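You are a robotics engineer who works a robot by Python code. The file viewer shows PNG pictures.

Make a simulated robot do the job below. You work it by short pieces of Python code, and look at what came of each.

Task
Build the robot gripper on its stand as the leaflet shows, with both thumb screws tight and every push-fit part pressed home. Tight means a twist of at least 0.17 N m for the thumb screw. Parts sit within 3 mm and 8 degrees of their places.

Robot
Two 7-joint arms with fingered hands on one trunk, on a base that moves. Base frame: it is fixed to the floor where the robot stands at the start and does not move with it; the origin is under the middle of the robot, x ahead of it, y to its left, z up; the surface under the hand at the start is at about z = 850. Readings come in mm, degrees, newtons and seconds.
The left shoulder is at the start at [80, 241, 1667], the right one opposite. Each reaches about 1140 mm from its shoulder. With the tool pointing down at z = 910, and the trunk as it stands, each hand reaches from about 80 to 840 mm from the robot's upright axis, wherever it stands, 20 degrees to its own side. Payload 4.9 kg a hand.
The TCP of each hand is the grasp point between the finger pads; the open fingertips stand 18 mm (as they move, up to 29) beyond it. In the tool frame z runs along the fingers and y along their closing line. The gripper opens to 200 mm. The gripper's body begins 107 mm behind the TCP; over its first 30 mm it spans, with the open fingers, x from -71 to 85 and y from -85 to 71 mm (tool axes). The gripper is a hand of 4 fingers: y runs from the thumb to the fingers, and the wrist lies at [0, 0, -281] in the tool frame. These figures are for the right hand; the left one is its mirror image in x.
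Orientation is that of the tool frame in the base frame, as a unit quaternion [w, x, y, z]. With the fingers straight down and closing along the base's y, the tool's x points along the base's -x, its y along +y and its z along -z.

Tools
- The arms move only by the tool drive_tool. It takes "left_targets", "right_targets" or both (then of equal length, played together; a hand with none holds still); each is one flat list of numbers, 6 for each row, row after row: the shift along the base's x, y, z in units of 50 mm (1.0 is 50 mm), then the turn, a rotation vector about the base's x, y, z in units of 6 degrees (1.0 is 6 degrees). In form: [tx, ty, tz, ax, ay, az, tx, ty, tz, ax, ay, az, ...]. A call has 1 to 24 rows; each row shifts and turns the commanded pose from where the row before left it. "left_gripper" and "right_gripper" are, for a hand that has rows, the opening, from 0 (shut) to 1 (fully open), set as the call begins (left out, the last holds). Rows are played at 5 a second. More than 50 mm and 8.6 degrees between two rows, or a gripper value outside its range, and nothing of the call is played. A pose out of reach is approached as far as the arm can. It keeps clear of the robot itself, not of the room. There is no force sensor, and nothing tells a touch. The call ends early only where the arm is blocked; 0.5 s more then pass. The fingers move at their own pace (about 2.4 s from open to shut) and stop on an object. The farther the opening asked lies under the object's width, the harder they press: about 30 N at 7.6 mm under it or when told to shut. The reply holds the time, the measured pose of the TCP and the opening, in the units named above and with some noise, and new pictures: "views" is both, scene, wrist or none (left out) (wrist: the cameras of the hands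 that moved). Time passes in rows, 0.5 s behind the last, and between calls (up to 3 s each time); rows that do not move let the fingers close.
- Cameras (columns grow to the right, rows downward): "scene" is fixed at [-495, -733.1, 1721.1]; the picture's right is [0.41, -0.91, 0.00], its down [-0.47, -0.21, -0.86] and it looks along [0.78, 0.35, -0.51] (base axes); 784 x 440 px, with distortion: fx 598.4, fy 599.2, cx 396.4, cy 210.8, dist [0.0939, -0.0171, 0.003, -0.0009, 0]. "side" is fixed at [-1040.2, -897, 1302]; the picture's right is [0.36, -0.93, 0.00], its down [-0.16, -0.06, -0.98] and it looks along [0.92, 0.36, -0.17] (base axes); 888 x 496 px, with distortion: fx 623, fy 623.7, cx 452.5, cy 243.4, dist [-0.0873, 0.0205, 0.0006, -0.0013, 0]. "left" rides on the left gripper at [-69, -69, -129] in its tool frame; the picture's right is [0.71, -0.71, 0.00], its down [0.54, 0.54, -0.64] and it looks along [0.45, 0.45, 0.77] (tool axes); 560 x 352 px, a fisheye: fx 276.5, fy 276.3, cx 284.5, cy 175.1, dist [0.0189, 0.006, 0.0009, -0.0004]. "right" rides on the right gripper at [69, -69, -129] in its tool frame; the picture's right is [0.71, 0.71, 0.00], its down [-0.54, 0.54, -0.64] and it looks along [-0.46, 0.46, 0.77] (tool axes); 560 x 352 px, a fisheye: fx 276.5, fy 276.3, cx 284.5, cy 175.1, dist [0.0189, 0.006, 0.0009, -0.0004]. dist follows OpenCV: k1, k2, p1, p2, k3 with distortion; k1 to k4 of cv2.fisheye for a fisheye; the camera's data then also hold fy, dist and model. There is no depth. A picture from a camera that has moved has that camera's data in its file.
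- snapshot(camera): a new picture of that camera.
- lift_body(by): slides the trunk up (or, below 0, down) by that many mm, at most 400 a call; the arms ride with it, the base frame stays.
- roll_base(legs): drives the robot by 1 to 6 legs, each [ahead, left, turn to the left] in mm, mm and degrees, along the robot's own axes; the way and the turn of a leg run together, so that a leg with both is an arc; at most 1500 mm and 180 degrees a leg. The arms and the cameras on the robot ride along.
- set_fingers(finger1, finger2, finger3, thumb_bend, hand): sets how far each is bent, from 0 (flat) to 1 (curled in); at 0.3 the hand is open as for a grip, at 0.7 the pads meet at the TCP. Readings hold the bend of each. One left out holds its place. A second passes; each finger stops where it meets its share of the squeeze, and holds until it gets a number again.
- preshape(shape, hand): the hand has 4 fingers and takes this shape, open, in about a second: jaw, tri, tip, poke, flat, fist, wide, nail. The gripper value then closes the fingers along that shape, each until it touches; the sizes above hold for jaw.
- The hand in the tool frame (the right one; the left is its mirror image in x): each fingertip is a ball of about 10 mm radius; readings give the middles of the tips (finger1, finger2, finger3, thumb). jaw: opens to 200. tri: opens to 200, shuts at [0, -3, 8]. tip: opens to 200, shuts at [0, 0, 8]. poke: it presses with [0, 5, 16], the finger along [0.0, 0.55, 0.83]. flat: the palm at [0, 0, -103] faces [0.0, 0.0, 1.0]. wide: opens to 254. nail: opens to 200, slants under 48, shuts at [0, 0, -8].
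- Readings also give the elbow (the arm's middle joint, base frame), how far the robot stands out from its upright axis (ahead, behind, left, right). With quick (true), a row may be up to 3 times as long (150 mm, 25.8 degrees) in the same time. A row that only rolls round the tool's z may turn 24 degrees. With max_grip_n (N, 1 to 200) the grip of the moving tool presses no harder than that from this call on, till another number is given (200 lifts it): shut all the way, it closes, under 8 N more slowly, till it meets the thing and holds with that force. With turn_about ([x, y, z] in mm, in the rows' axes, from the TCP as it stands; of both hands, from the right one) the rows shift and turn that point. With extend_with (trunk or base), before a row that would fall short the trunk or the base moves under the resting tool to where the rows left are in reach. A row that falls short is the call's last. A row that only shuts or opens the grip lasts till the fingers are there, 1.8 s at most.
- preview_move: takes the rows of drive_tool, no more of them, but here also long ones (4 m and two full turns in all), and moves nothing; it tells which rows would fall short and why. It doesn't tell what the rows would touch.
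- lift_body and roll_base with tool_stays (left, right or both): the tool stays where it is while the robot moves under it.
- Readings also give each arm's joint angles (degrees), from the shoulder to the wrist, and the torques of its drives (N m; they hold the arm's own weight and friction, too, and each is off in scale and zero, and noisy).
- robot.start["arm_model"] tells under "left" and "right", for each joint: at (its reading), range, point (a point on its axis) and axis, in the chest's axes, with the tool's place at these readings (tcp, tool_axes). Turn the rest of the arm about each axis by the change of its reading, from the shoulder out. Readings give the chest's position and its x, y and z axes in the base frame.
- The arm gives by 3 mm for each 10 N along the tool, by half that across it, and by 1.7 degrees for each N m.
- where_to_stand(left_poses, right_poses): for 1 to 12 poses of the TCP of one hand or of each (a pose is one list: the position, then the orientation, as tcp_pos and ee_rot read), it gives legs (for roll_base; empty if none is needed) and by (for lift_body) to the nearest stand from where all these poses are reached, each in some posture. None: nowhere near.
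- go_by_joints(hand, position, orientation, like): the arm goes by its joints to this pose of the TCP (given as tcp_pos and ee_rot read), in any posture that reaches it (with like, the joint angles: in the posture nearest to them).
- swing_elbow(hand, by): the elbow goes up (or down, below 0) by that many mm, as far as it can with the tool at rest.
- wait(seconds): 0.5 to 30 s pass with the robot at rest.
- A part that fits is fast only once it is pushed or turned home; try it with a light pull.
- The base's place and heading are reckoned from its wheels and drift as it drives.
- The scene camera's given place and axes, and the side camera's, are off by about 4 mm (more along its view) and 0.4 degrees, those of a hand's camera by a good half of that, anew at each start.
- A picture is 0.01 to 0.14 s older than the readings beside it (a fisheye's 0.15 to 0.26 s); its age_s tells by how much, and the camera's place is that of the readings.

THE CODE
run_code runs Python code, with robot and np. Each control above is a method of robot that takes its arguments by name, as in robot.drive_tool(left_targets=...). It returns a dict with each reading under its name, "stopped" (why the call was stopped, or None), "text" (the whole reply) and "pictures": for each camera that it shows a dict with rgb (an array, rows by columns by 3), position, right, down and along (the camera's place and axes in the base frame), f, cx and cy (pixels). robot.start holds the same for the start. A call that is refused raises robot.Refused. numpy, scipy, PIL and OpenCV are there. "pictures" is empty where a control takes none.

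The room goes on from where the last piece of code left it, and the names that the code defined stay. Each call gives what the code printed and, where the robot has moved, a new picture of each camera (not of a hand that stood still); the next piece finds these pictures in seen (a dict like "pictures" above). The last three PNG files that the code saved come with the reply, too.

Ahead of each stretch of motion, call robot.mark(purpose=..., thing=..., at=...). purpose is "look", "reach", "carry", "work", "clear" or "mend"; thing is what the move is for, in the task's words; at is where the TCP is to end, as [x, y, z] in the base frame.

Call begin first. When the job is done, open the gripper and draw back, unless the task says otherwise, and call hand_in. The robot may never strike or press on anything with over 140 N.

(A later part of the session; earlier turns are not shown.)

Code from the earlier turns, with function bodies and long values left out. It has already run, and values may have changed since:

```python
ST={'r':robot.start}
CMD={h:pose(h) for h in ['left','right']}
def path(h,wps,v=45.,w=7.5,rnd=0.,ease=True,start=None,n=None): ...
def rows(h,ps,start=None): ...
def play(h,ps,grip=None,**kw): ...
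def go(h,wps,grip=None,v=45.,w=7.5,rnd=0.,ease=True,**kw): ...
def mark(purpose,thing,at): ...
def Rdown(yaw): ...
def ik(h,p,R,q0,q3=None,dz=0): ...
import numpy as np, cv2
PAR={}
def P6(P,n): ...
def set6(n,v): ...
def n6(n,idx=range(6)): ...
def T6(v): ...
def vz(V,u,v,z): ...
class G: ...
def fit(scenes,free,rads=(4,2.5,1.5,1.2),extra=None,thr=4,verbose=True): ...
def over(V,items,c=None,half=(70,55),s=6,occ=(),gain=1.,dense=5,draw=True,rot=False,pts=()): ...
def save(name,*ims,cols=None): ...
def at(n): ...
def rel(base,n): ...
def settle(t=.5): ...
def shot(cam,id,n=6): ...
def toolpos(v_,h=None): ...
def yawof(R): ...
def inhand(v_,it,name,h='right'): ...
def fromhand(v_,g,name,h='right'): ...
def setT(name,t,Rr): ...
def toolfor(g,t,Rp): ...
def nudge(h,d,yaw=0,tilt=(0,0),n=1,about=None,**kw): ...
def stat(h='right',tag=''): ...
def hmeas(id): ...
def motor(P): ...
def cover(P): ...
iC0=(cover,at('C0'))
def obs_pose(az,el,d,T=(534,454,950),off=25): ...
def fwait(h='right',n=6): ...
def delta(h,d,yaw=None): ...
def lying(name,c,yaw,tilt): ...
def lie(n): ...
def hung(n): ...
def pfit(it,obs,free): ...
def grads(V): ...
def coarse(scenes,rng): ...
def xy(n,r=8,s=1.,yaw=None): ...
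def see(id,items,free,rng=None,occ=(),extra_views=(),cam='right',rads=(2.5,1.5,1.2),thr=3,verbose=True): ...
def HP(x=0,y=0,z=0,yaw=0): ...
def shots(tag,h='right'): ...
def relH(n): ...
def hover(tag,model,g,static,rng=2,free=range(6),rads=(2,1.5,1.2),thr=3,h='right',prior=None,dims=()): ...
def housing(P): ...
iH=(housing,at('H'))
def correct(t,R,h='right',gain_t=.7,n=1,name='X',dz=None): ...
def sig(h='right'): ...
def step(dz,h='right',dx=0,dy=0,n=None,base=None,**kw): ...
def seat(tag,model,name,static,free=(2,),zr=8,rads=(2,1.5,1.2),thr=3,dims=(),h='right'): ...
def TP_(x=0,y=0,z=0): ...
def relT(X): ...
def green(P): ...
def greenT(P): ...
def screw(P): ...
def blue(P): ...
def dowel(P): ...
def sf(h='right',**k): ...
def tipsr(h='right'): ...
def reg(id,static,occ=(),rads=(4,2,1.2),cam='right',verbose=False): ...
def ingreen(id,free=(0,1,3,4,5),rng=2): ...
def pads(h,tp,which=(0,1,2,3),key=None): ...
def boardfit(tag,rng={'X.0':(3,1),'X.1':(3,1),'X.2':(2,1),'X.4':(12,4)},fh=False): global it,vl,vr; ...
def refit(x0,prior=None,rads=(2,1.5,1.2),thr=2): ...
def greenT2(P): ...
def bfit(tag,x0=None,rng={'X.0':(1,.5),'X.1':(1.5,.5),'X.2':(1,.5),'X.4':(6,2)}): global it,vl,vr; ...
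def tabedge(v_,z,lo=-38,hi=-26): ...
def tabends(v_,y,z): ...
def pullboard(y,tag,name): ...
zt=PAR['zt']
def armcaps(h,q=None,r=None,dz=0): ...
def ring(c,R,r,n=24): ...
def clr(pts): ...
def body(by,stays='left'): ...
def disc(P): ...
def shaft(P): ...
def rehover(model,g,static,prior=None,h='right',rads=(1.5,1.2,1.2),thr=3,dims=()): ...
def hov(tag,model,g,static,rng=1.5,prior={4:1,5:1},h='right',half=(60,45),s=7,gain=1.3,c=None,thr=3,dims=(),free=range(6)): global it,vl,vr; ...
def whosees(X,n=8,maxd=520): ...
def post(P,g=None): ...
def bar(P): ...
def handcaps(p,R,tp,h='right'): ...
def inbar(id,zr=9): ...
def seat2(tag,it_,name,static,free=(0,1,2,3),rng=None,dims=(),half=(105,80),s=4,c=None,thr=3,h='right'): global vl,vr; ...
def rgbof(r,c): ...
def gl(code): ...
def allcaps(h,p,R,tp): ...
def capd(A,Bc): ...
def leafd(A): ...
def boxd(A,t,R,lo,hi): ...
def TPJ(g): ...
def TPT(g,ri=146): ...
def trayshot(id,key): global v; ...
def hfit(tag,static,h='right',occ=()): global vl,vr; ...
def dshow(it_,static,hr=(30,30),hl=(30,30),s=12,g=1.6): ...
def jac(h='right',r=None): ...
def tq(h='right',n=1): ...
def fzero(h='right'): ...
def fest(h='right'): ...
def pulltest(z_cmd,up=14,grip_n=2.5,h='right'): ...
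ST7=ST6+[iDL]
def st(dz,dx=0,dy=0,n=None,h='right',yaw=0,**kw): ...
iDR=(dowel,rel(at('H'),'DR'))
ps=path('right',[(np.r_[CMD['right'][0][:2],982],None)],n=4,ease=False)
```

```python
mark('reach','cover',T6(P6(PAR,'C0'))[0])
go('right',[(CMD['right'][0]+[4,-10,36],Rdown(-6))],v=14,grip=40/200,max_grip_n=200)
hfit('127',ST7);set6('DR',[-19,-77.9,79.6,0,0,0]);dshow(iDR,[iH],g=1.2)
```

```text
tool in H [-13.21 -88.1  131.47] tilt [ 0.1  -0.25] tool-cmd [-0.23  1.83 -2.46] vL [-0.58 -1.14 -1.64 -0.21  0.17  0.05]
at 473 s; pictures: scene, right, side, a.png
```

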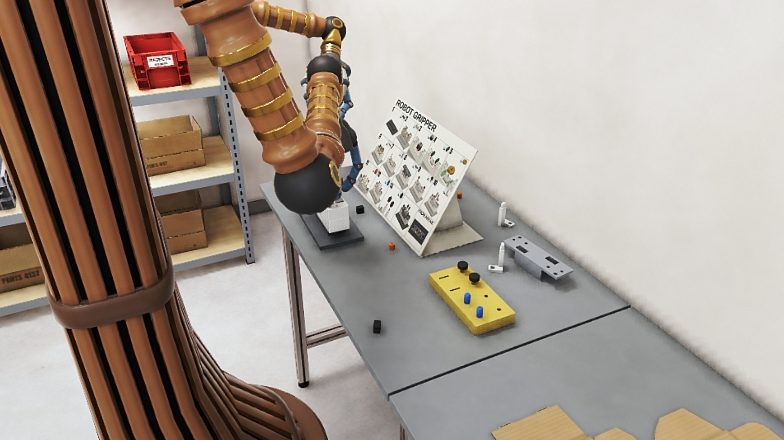

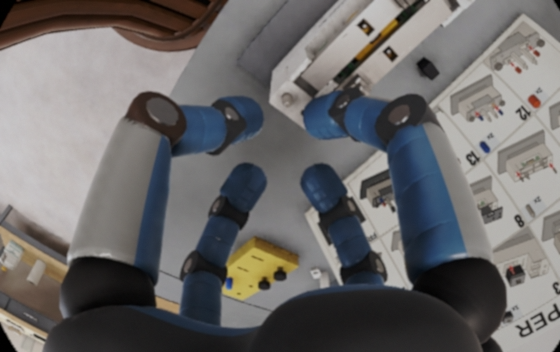

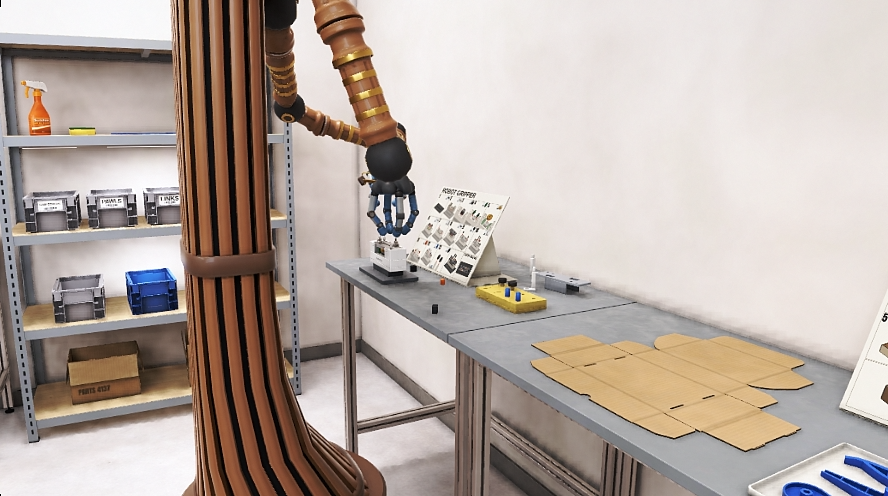

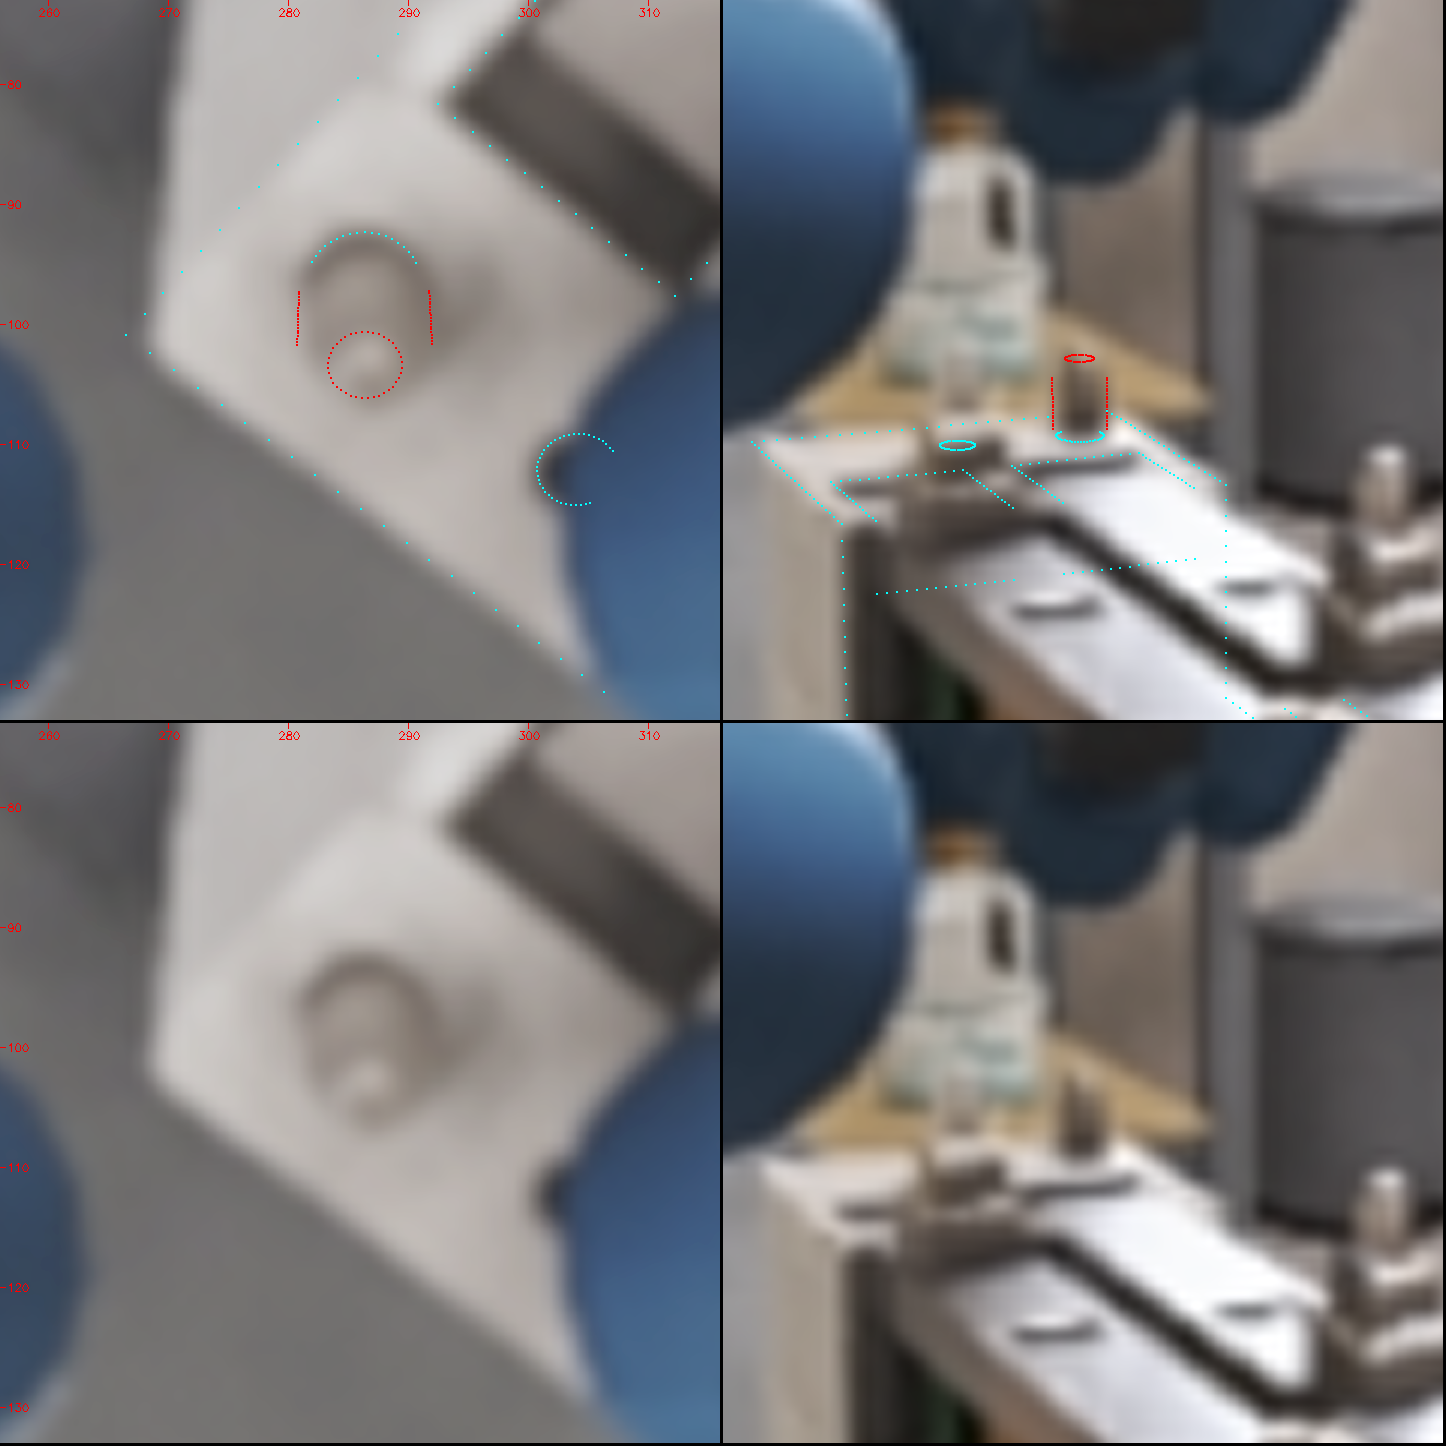

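```python
ST8=ST7+[iDR]
c0=P6(PAR,'C0');print(c0,PAR['csh'])
p0,R0=CMD['right']
pR=path('right',[([570,150,1020],Rdown(0)),([700,15,1000],Rdown(5)),([860,15,975],Rdown(8)),([c0[0],c0[1]-2,945],Rdown(7.8))],rnd=1.2)
print([(x[0].round(0).tolist(),round(leafd(allcaps('right',*x,TPT(76))))) for i,x in enumerate(pR)])
pD=path('right',[([c0[0],c0[1]-2,889],Rdown(7.8))],start=pR[-1],n=2,ease=False)
r=robot.preview_move(right_targets=rows('right',pR+pD));print(r['text'])
q0=np.array(ST['r']['right_joint angles']);print(q0)
for dz in(0,-40,-80,-120):
    q,e=ik('right',np.array([c0[0],c0[1],889]),Rdown(7.8),q0,dz=dz);ql,el=ik('left',*CMD['left'],np.array(ST['r']['left_joint angles']),dz=dz);print(dz,q.round(0),round(e,1),ql.round(0),round(el,1))
```

```text
[925.72  58.17 883.8    7.76   0.     0.  ] 35.746349152046825
[([524.0, 346.0, 1018.0], 160), ([534.0, 304.0, 1019.0], 152), ([544.0, 263.0, 1019.0], 145), ([553.0, 222.0, 1019.0], 137), ([565.0, 181.0, 1019.0], 130), ([582.0, 145.0, 1018.0], 126), ([607.0, 112.0, 1014.0], 126), ([636.0, 81.0, 1010.0], 119), ([666.0, 51.0, 1005.0], 95), ([698.0, 29.0, 1000.0], 72), ([735.0, 17.0, 994.0], 51), ([776.0, 15.0, 988.0], 35), ([818.0, 16.0, 981.0], 43), ([857.0, 23.0, 972.0], 66), ([894.0, 36.0, 960.0], 93), ([917.0, 51.0, 949.0], 82), ([926.0, 56.0, 945.0], 80)]
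every row is in reach
right fingertips at the last pose, as now bent (base frame): [[762.0, -524.0, 881.0], [771.0, -565.0, 881.0], [730.0, -574.0, 881.0], [720.0, -533.0, 881.0]]
[  41.7   20.3 -104.7  109.2   19.9 -103.    74. ]
0 [  4.  51. -38.  11.  34. -59.  -4.] 2.7 [-102.  -53.   82.   73.  104.  -98. -162.] 0.0
-40 [ 18.  51. -73.  34.  54. -66.   9.] 0.0 [-100.  -55.   83.   78.  106. -100. -158.] 0.0
-80 [ 24.  51. -75.  45.  52. -73.  13.] 0.0 [ -99.  -57.   84.   83.  108. -101. -154.] 0.0
-120 [ 28.  52. -75.  53.  51. -78.  16.] 0.0 [ -98.  -59.   85.   87.  111. -102. -151.] 0.0
at 473 s; pictures: scene, side
```

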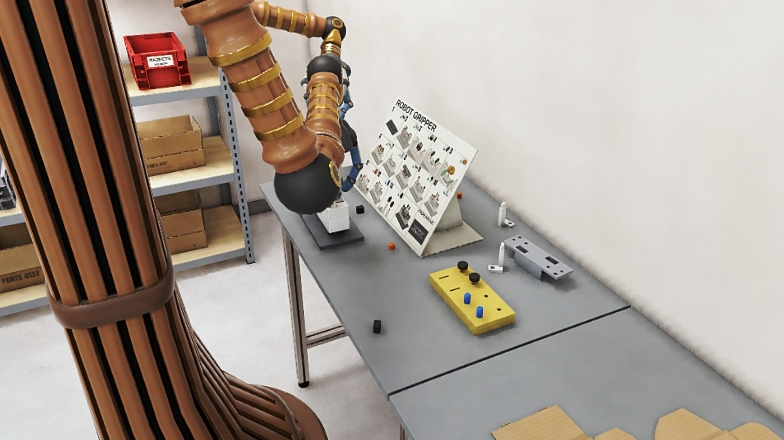

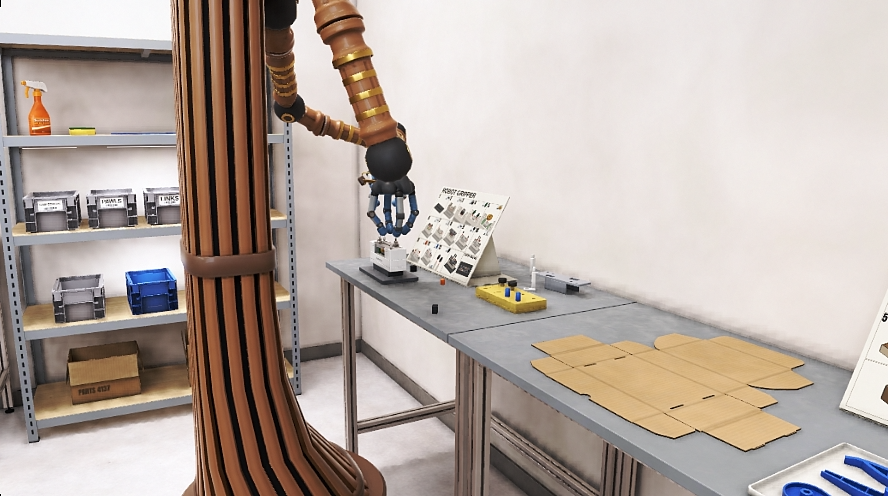

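```python
pR=path('right',[([570,150,1020],Rdown(0)),([700,12,1005],Rdown(5)),([860,12,1000],Rdown(8)),([c0[0],c0[1]-2,995],Rdown(7.8))],rnd=1.2)
print(min(leafd(allcaps('right',*x,TPT(76))) for x in pR))
ST['r']=robot.preshape(shape='tip',hand='right')
play('right',pR,grip=76/200)
body(-55);settle();stat();tipsr();print(ST['r']['right_joint angles'])
v=shot('right','R128')
save('a.png',over(v,[iC0],half=(200,130),s=4,c=(280,150),gain=1.2))
```

```text
40.432306930694246
None [302.1, 137.5, 1611.7] {'left': array([2.8, 0.7, 0.4]), 'right': array([ -0.9,  -1.3, -54.8])}
 t 479.7 cmd [925.72  56.17 940.  ] err [-1.08  2.77 -0.2 ] rot [-0.3  0.2  0.1] gap 76.4 tq [ 1.18 38.13  9.44  2.21 -0.31 -0.17 -0.17]
[[146.5, 0.1, -13.4], [-1.6, 46.6, 8.8], [-145.6, 0.4, -13.3], [-0.6, -47.8, 8.3]] [0.0, 0.55, 0.0, 0.55] 76.4
[29.1, 56.4, -87.3, 53.7, 60.4, -72.8, 20.1]
at 480 s; pictures: scene, right, side, a.png
```

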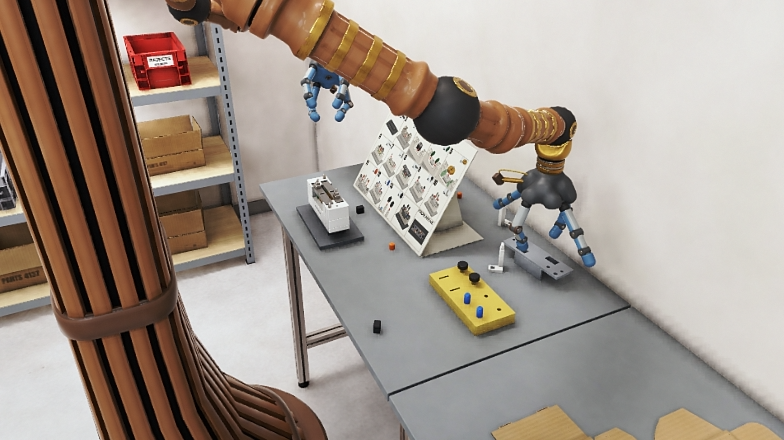

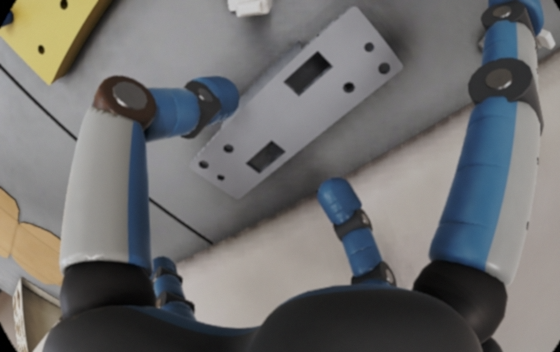

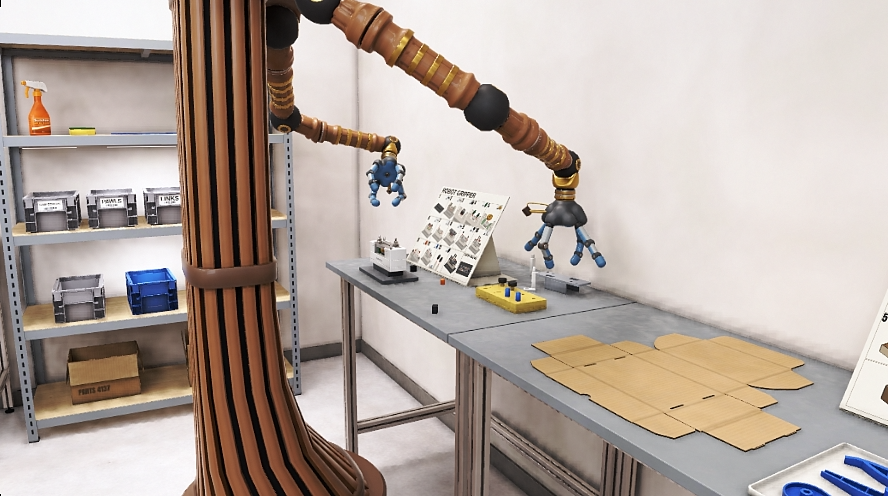

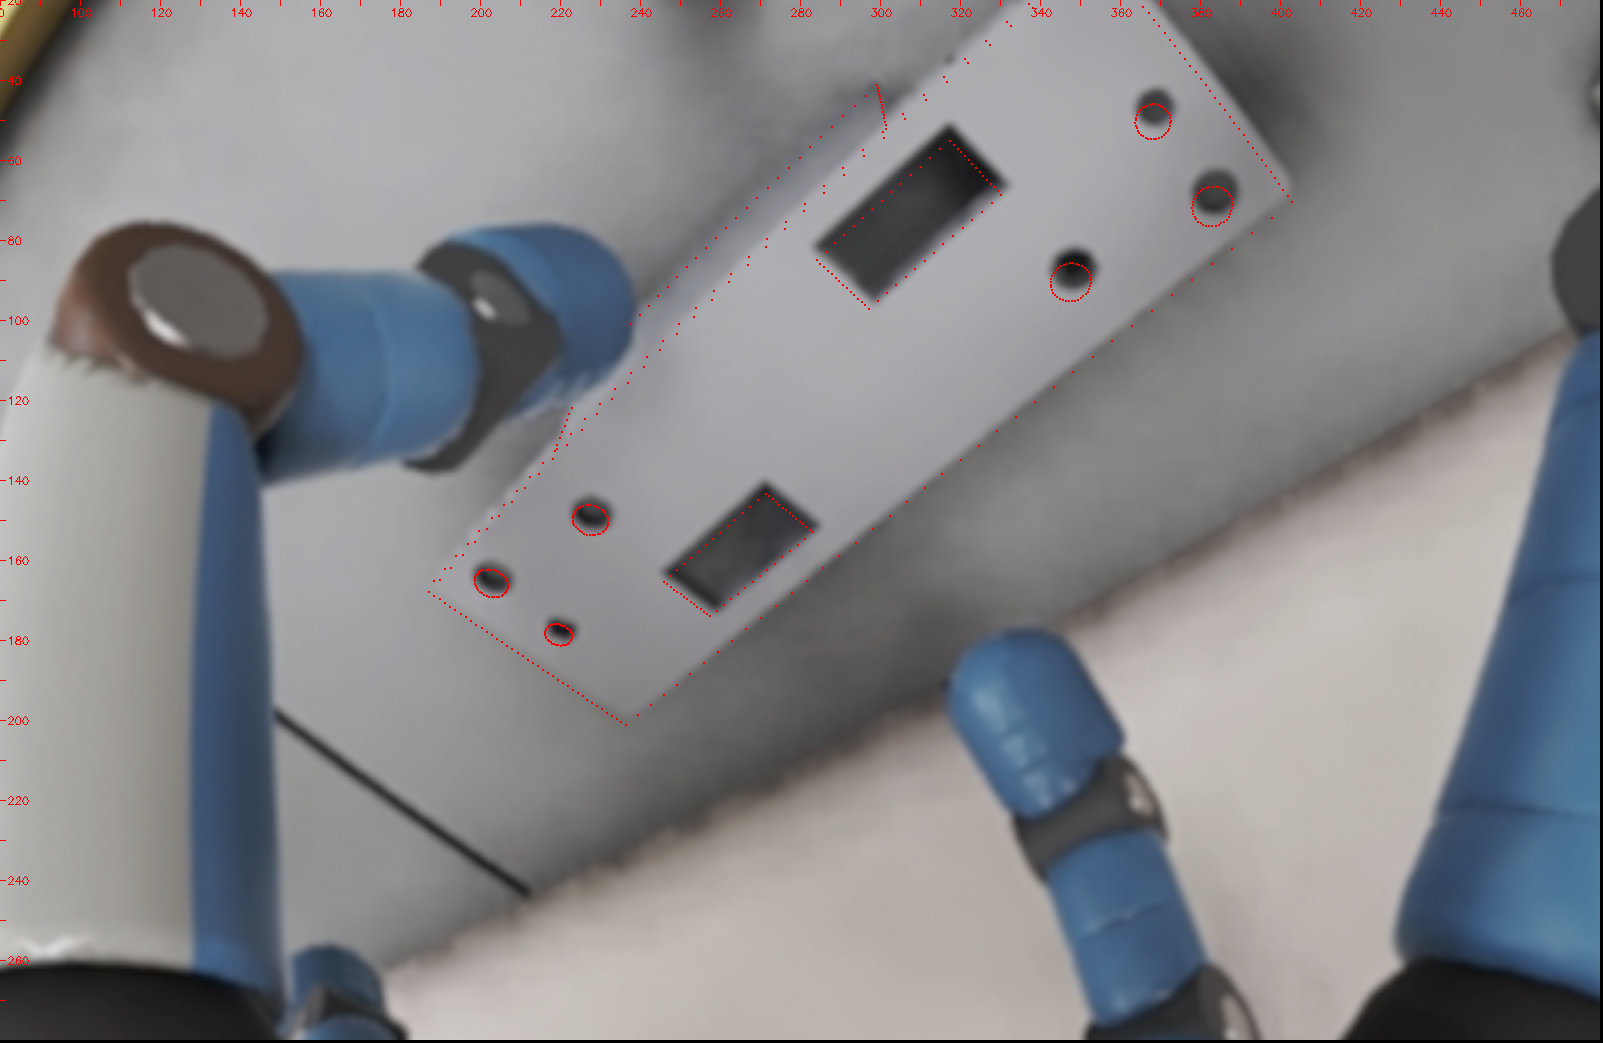

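```python
coarse([(v,[iC0])],{**xy('C0',3,1)});fit([(v,[iC0])],n6('C0',(0,1,2,3)),rads=(2.5,1.5,1.2),thr=3,verbose=False);c0=P6(PAR,'C0');print(c0,toolpos(v)[0]-CMD['right'][0])
fit([(v,[iC0])],n6('C0',(0,1,2,3))+['csh'],rads=(1.5,1.2),thr=3,verbose=False);c0=P6(PAR,'C0');print(c0,PAR['csh'])
print('wall',vz(v,212,243,zt),vz(v,400,137,zt),vz(v,300,198,zt))
print('white A',vz(v,250,14,zt+3),vz(v,232,11,zt+3),vz(v,270,12,zt+3))
save('a.png',over(v,[iC0],half=(130,105),s=6,c=(295,105),gain=1.2))
pg=np.r_[c0[:2],887.5];A=allcaps('right',pg,Rdown(c0[3]),TPT(76))
print('maxX',max(max(a0[0],a1[0])+r for a0,a1,r in A),'white',capd(A,[(np.array([845,88,851.]),np.array([845,88,915.]),10)]),capd(A,[(np.array([958,254,851.]),np.array([958,254,915.]),10)]))
```

```text
[924.4   59.99 884.15   8.22   0.     0.  ] [-1.55  3.26 -1.57]
[924.39  59.99 884.16   8.23   0.     0.  ] 33.30700812652801
wall [1027.45 -140.59  851.19] [1020.16  127.22  851.19] [1027.51    3.26  851.19]
white A [851.78  83.12 854.19] [841.34  74.37 854.19] [859.81  95.53 854.19]
maxX 1018.1758839945419 white 17.582917207740756 49.91583370671149
at 480 s; pictures: a.png
```

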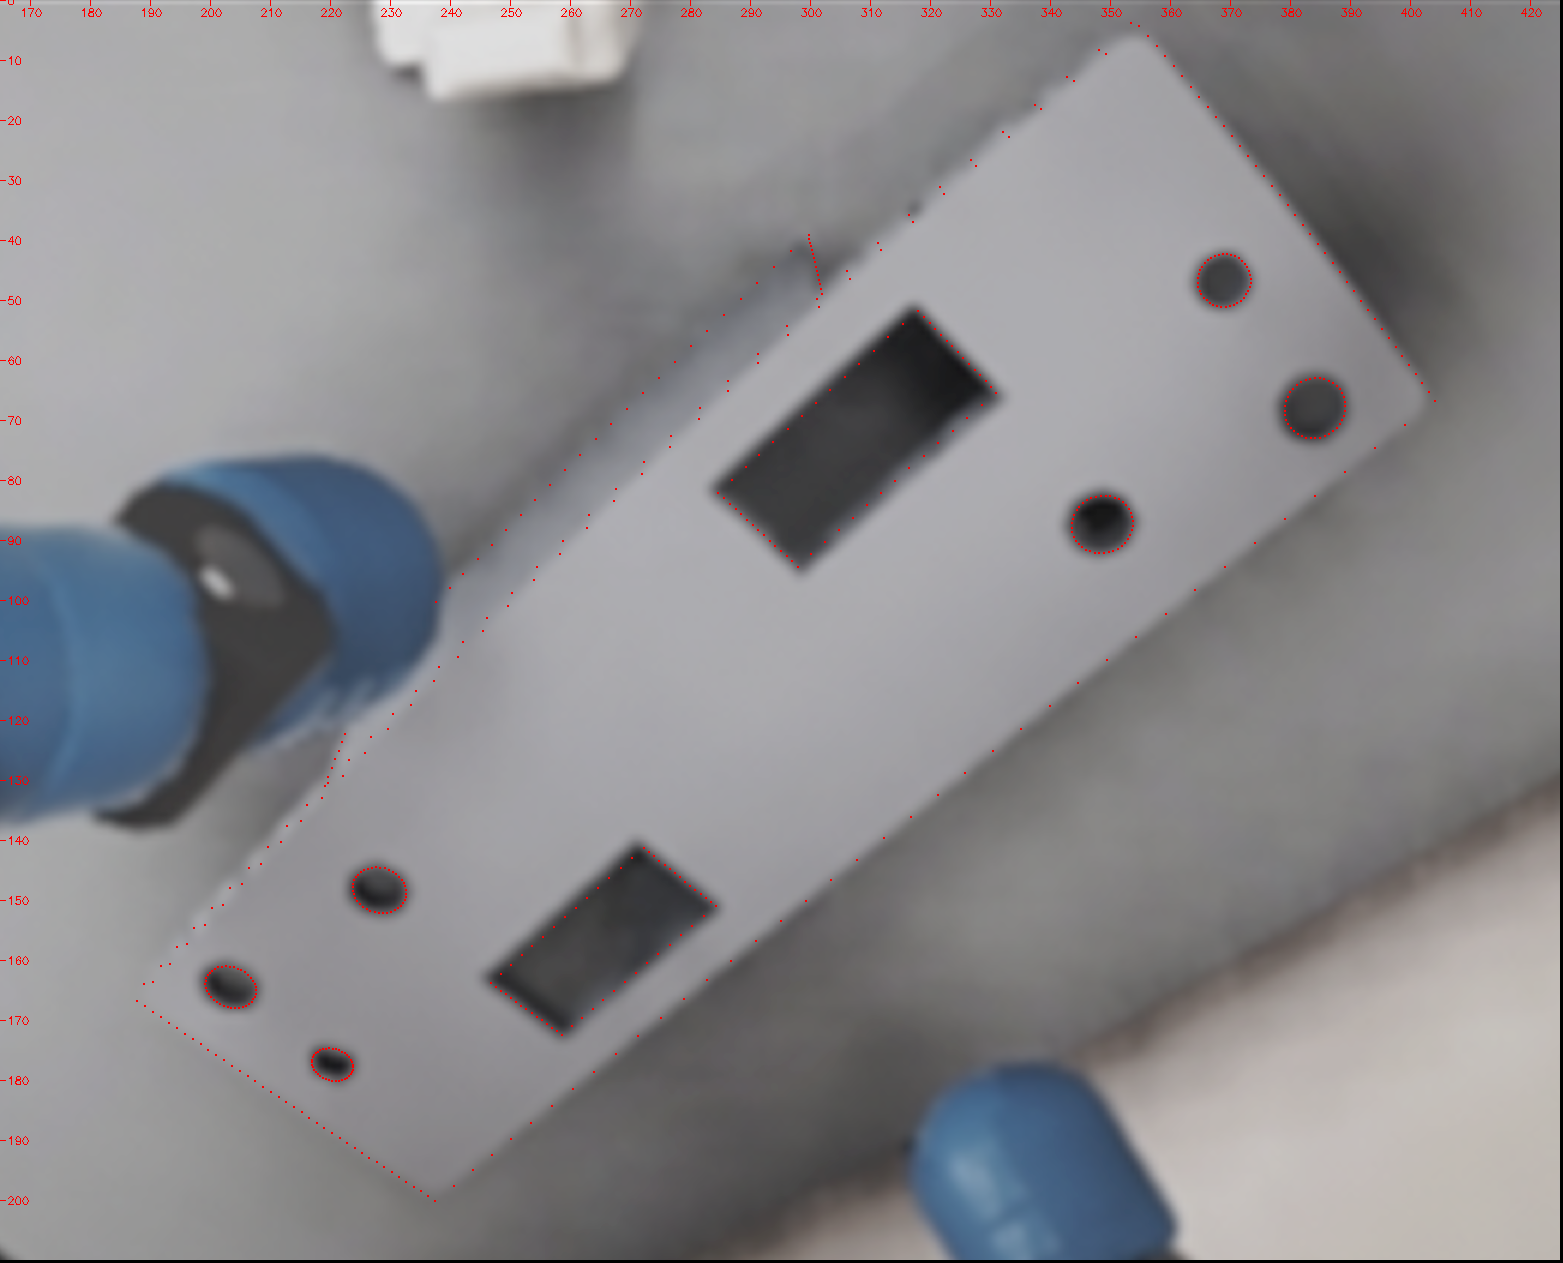

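```python
off=toolpos(v)[0]-CMD['right'][0];tg=np.r_[c0[:2]-off[:2],887.6-off[2]]
go('right',[(tg,Rdown(c0[3]))],v=20,grip=68/200);settle();stat();tipsr()
v=shot('right','R129');set6('X',c0);iXc=(cover,at('X'))
coarse([(v,[iXc])],{**xy('X',2,.5)});fit([(v,[iXc])],n6('X',(0,1,2,3)),rads=(2,1.5,1.2),thr=3,verbose=False);inhand(v,iXc,'gC')
save('a.png',over(v,[iXc],half=(150,115),s=5,c=(295,135),gain=1.2))
```

```text
t 481.7 cmd [925.94  56.73 889.17] err [-0.58  3.99  0.83] rot [-0.  -0.1  0.1] gap 68.5 tq [ 0.81 38.69  7.91  1.66 -0.27 -0.16 -0.24]
[[143.4, -0.1, -11.8], [-0.2, 44.1, 8.0], [-145.6, 0.4, -13.3], [-0.2, -44.2, 8.2]] [0.0, 0.57, 0.0, 0.56] 68.5
gC [-0.5  -0.85 -3.87 -0.07  0.05  0.11]
at 482 s; pictures: scene, right, side, a.png
```

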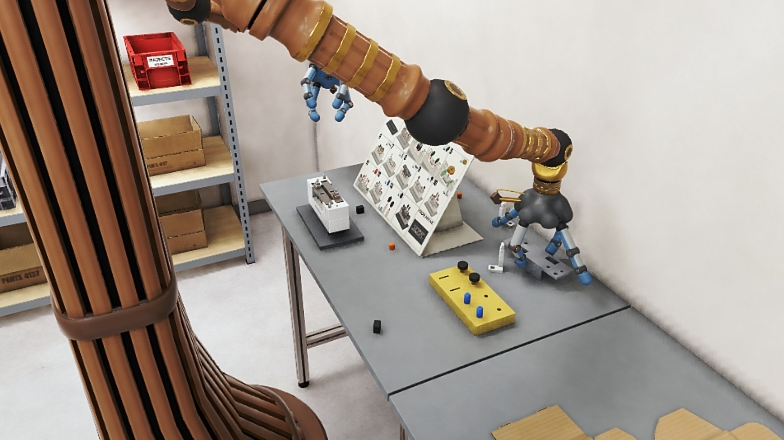

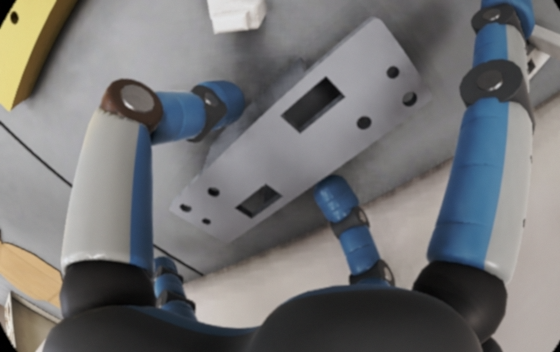

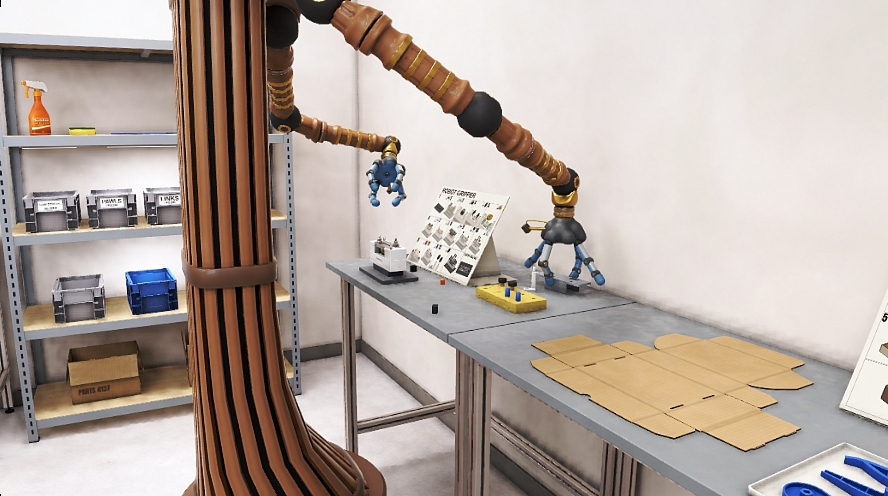

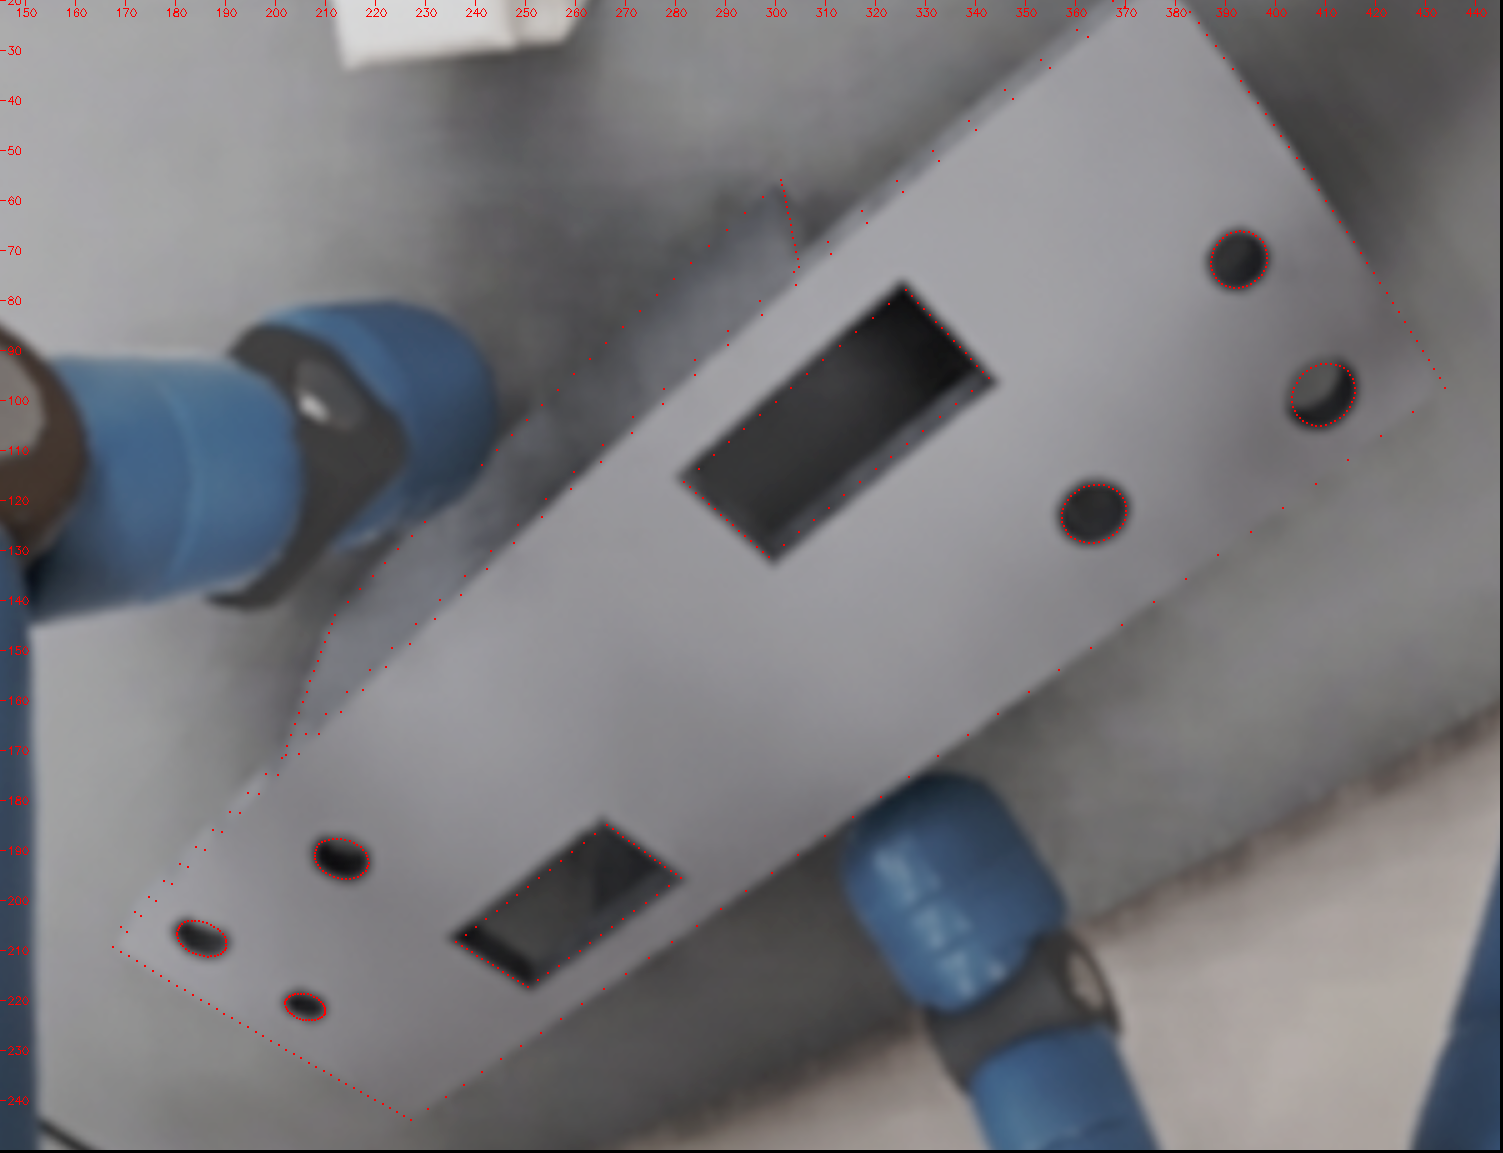

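```python
nudge('right',[-.4,-.9,0],n=1)
play('right',[CMD['right']]*2,grip=0,max_grip_n=12);fwait();tipsr()
mark('carry','cover',HP(0,0,72)[0])
go('right',[(CMD['right'][0]+[0,0,40],None)],v=14);tipsr()
v=shot('right','R130');fromhand(v,'gC','X')
coarse([(v,[iXc])],{**xy('X',2,1),'X.4':(3,1.5)});fit([(v,[iXc])],n6('X'),rads=(2,1.5,1.2),thr=3,verbose=False);inhand(v,iXc,'gC')
save('a.png',over(v,[iXc],half=(150,115),s=5,c=(295,135),gain=1.2))
```

```text
[[119.1, 0.2, 5.6], [0.0, 35.6, 7.3], [-116.3, -0.2, 5.1], [-0.1, -34.2, 7.7]] [0.24, 0.6, 0.26, 0.6] 53.4
[[119.1, 0.2, 5.6], [0.0, 35.6, 7.3], [-116.3, -0.2, 5.1], [-0.1, -34.2, 7.7]] [0.24, 0.6, 0.26, 0.6] 53.4
gC [ 0.98 -0.05 -2.78  0.09  0.44 -0.15]
at 487 s; pictures: scene, right, side, a.png
```

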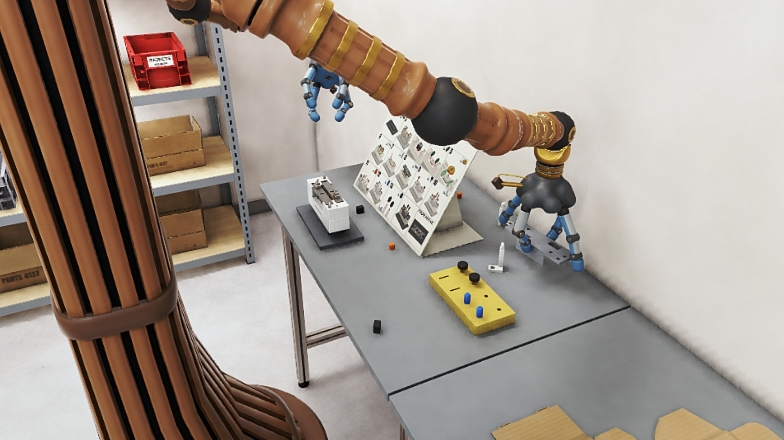

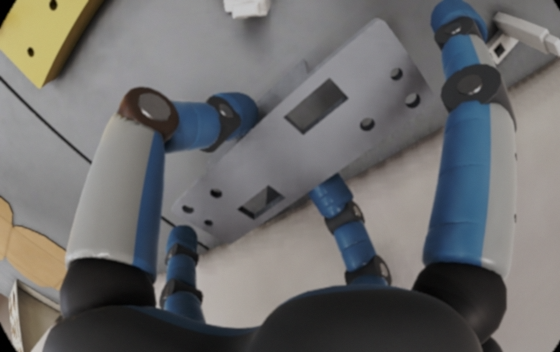

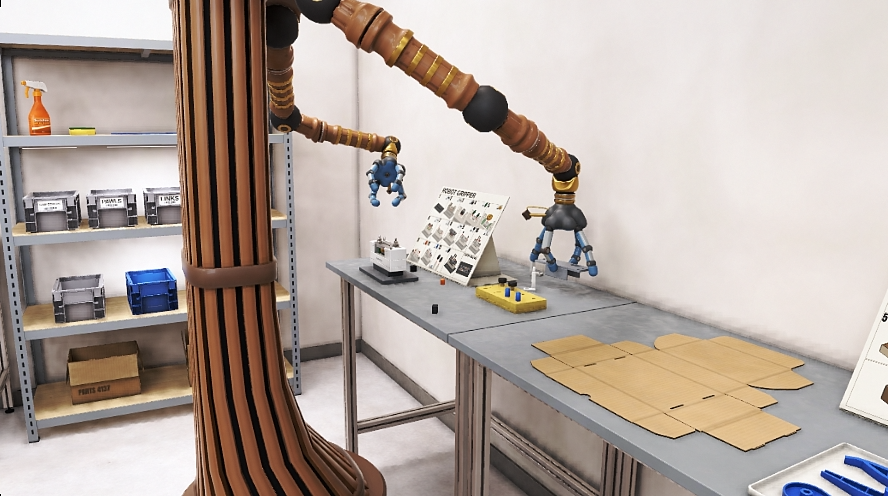

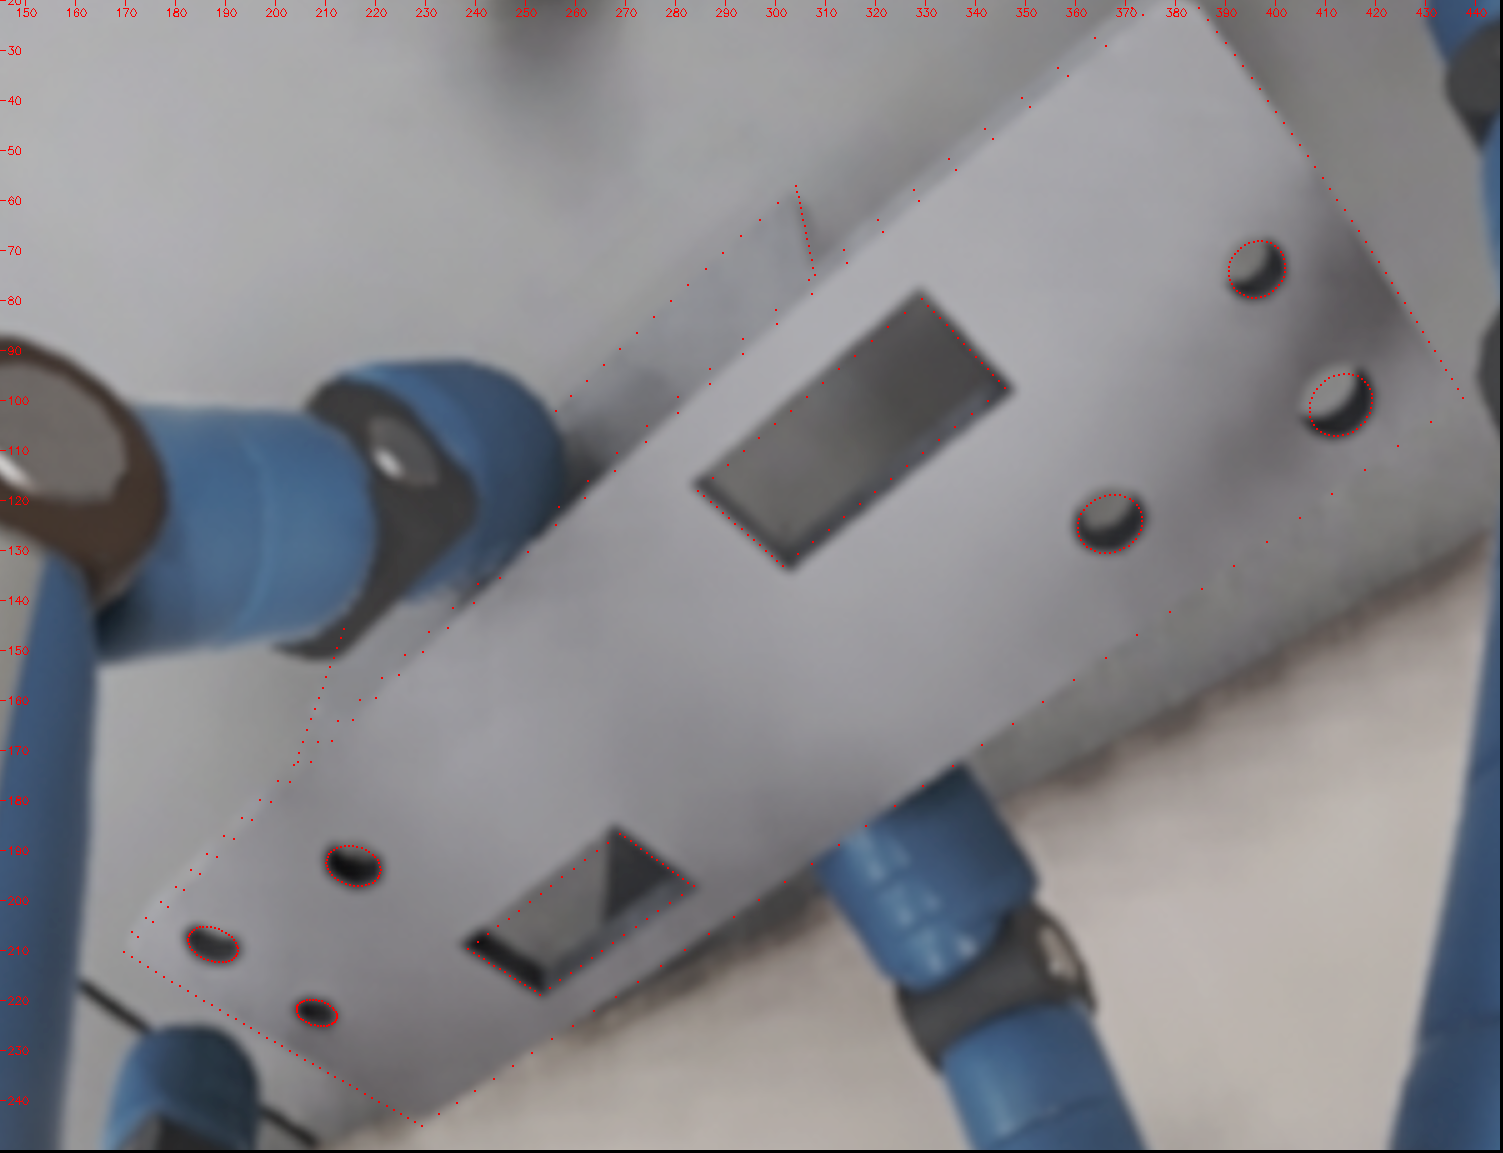

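```python
body(55)
pt,Rt=toolfor('gC',*HP(0,0,104.5,0));pt=pt-np.array([-.3,2.2,-2]);print(pt,yawof(Rt))
pR=path('right',[([860,25,1005],Rdown(8)),([700,25,1020],Rdown(5)),([570,180,1032],Rdown(1)),(np.r_[pt[:2]-[0,6],1032],Rt),(pt,Rt)],rnd=1.0,v=40)
print(min(leafd(allcaps('right',*x,TPT(54,116))) for x in pR),min(capd(allcaps('right',*x,TPT(54,116)),allcaps('left',*CMD['left'],TPJ(70))) for x in pR[-6:]),[x[0].round(0).tolist() for x in pR[-6:]])
play('right',pR);settle();stat()
hov('131',cover,'gC',ST8,rng={**xy('X',1.5,.5),'X.3':(1,.5),'X.4':(2,1)},prior={},half=(135,105),s=3)
```

```text
None [304.5, 137.4, 1666.0] {'left': array([ 0. , -0.5, -0.4]), 'right': array([ 1. ,  0.6, 55.2])}
[533.4  452.04 993.35] -0.7433565370561668
56.3414155111934 133.56204104950777 [[549.0, 334.0, 1032.0], [544.0, 372.0, 1032.0], [538.0, 410.0, 1032.0], [535.0, 439.0, 1021.0], [533.0, 451.0, 1003.0], [533.0, 452.0, 993.0]]
 t 494.2 cmd [533.4  452.04 993.35] err [-0.91  2.99 -0.65] rot [-0.1 -0.   0. ] gap 53.0 tq [ 0.67 16.27  7.19  6.98 -0.26 -0.17 -0.25]
gC [ 1.18 -0.25 -3.21  0.14  0.4   0.39]
rel [ -0.65  -0.14 103.89  -0.16  -0.45   0.69] tool-cmd [-1.13  2.29 -2.17] {}
at 494 s; pictures: scene, right, side, a.png
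```

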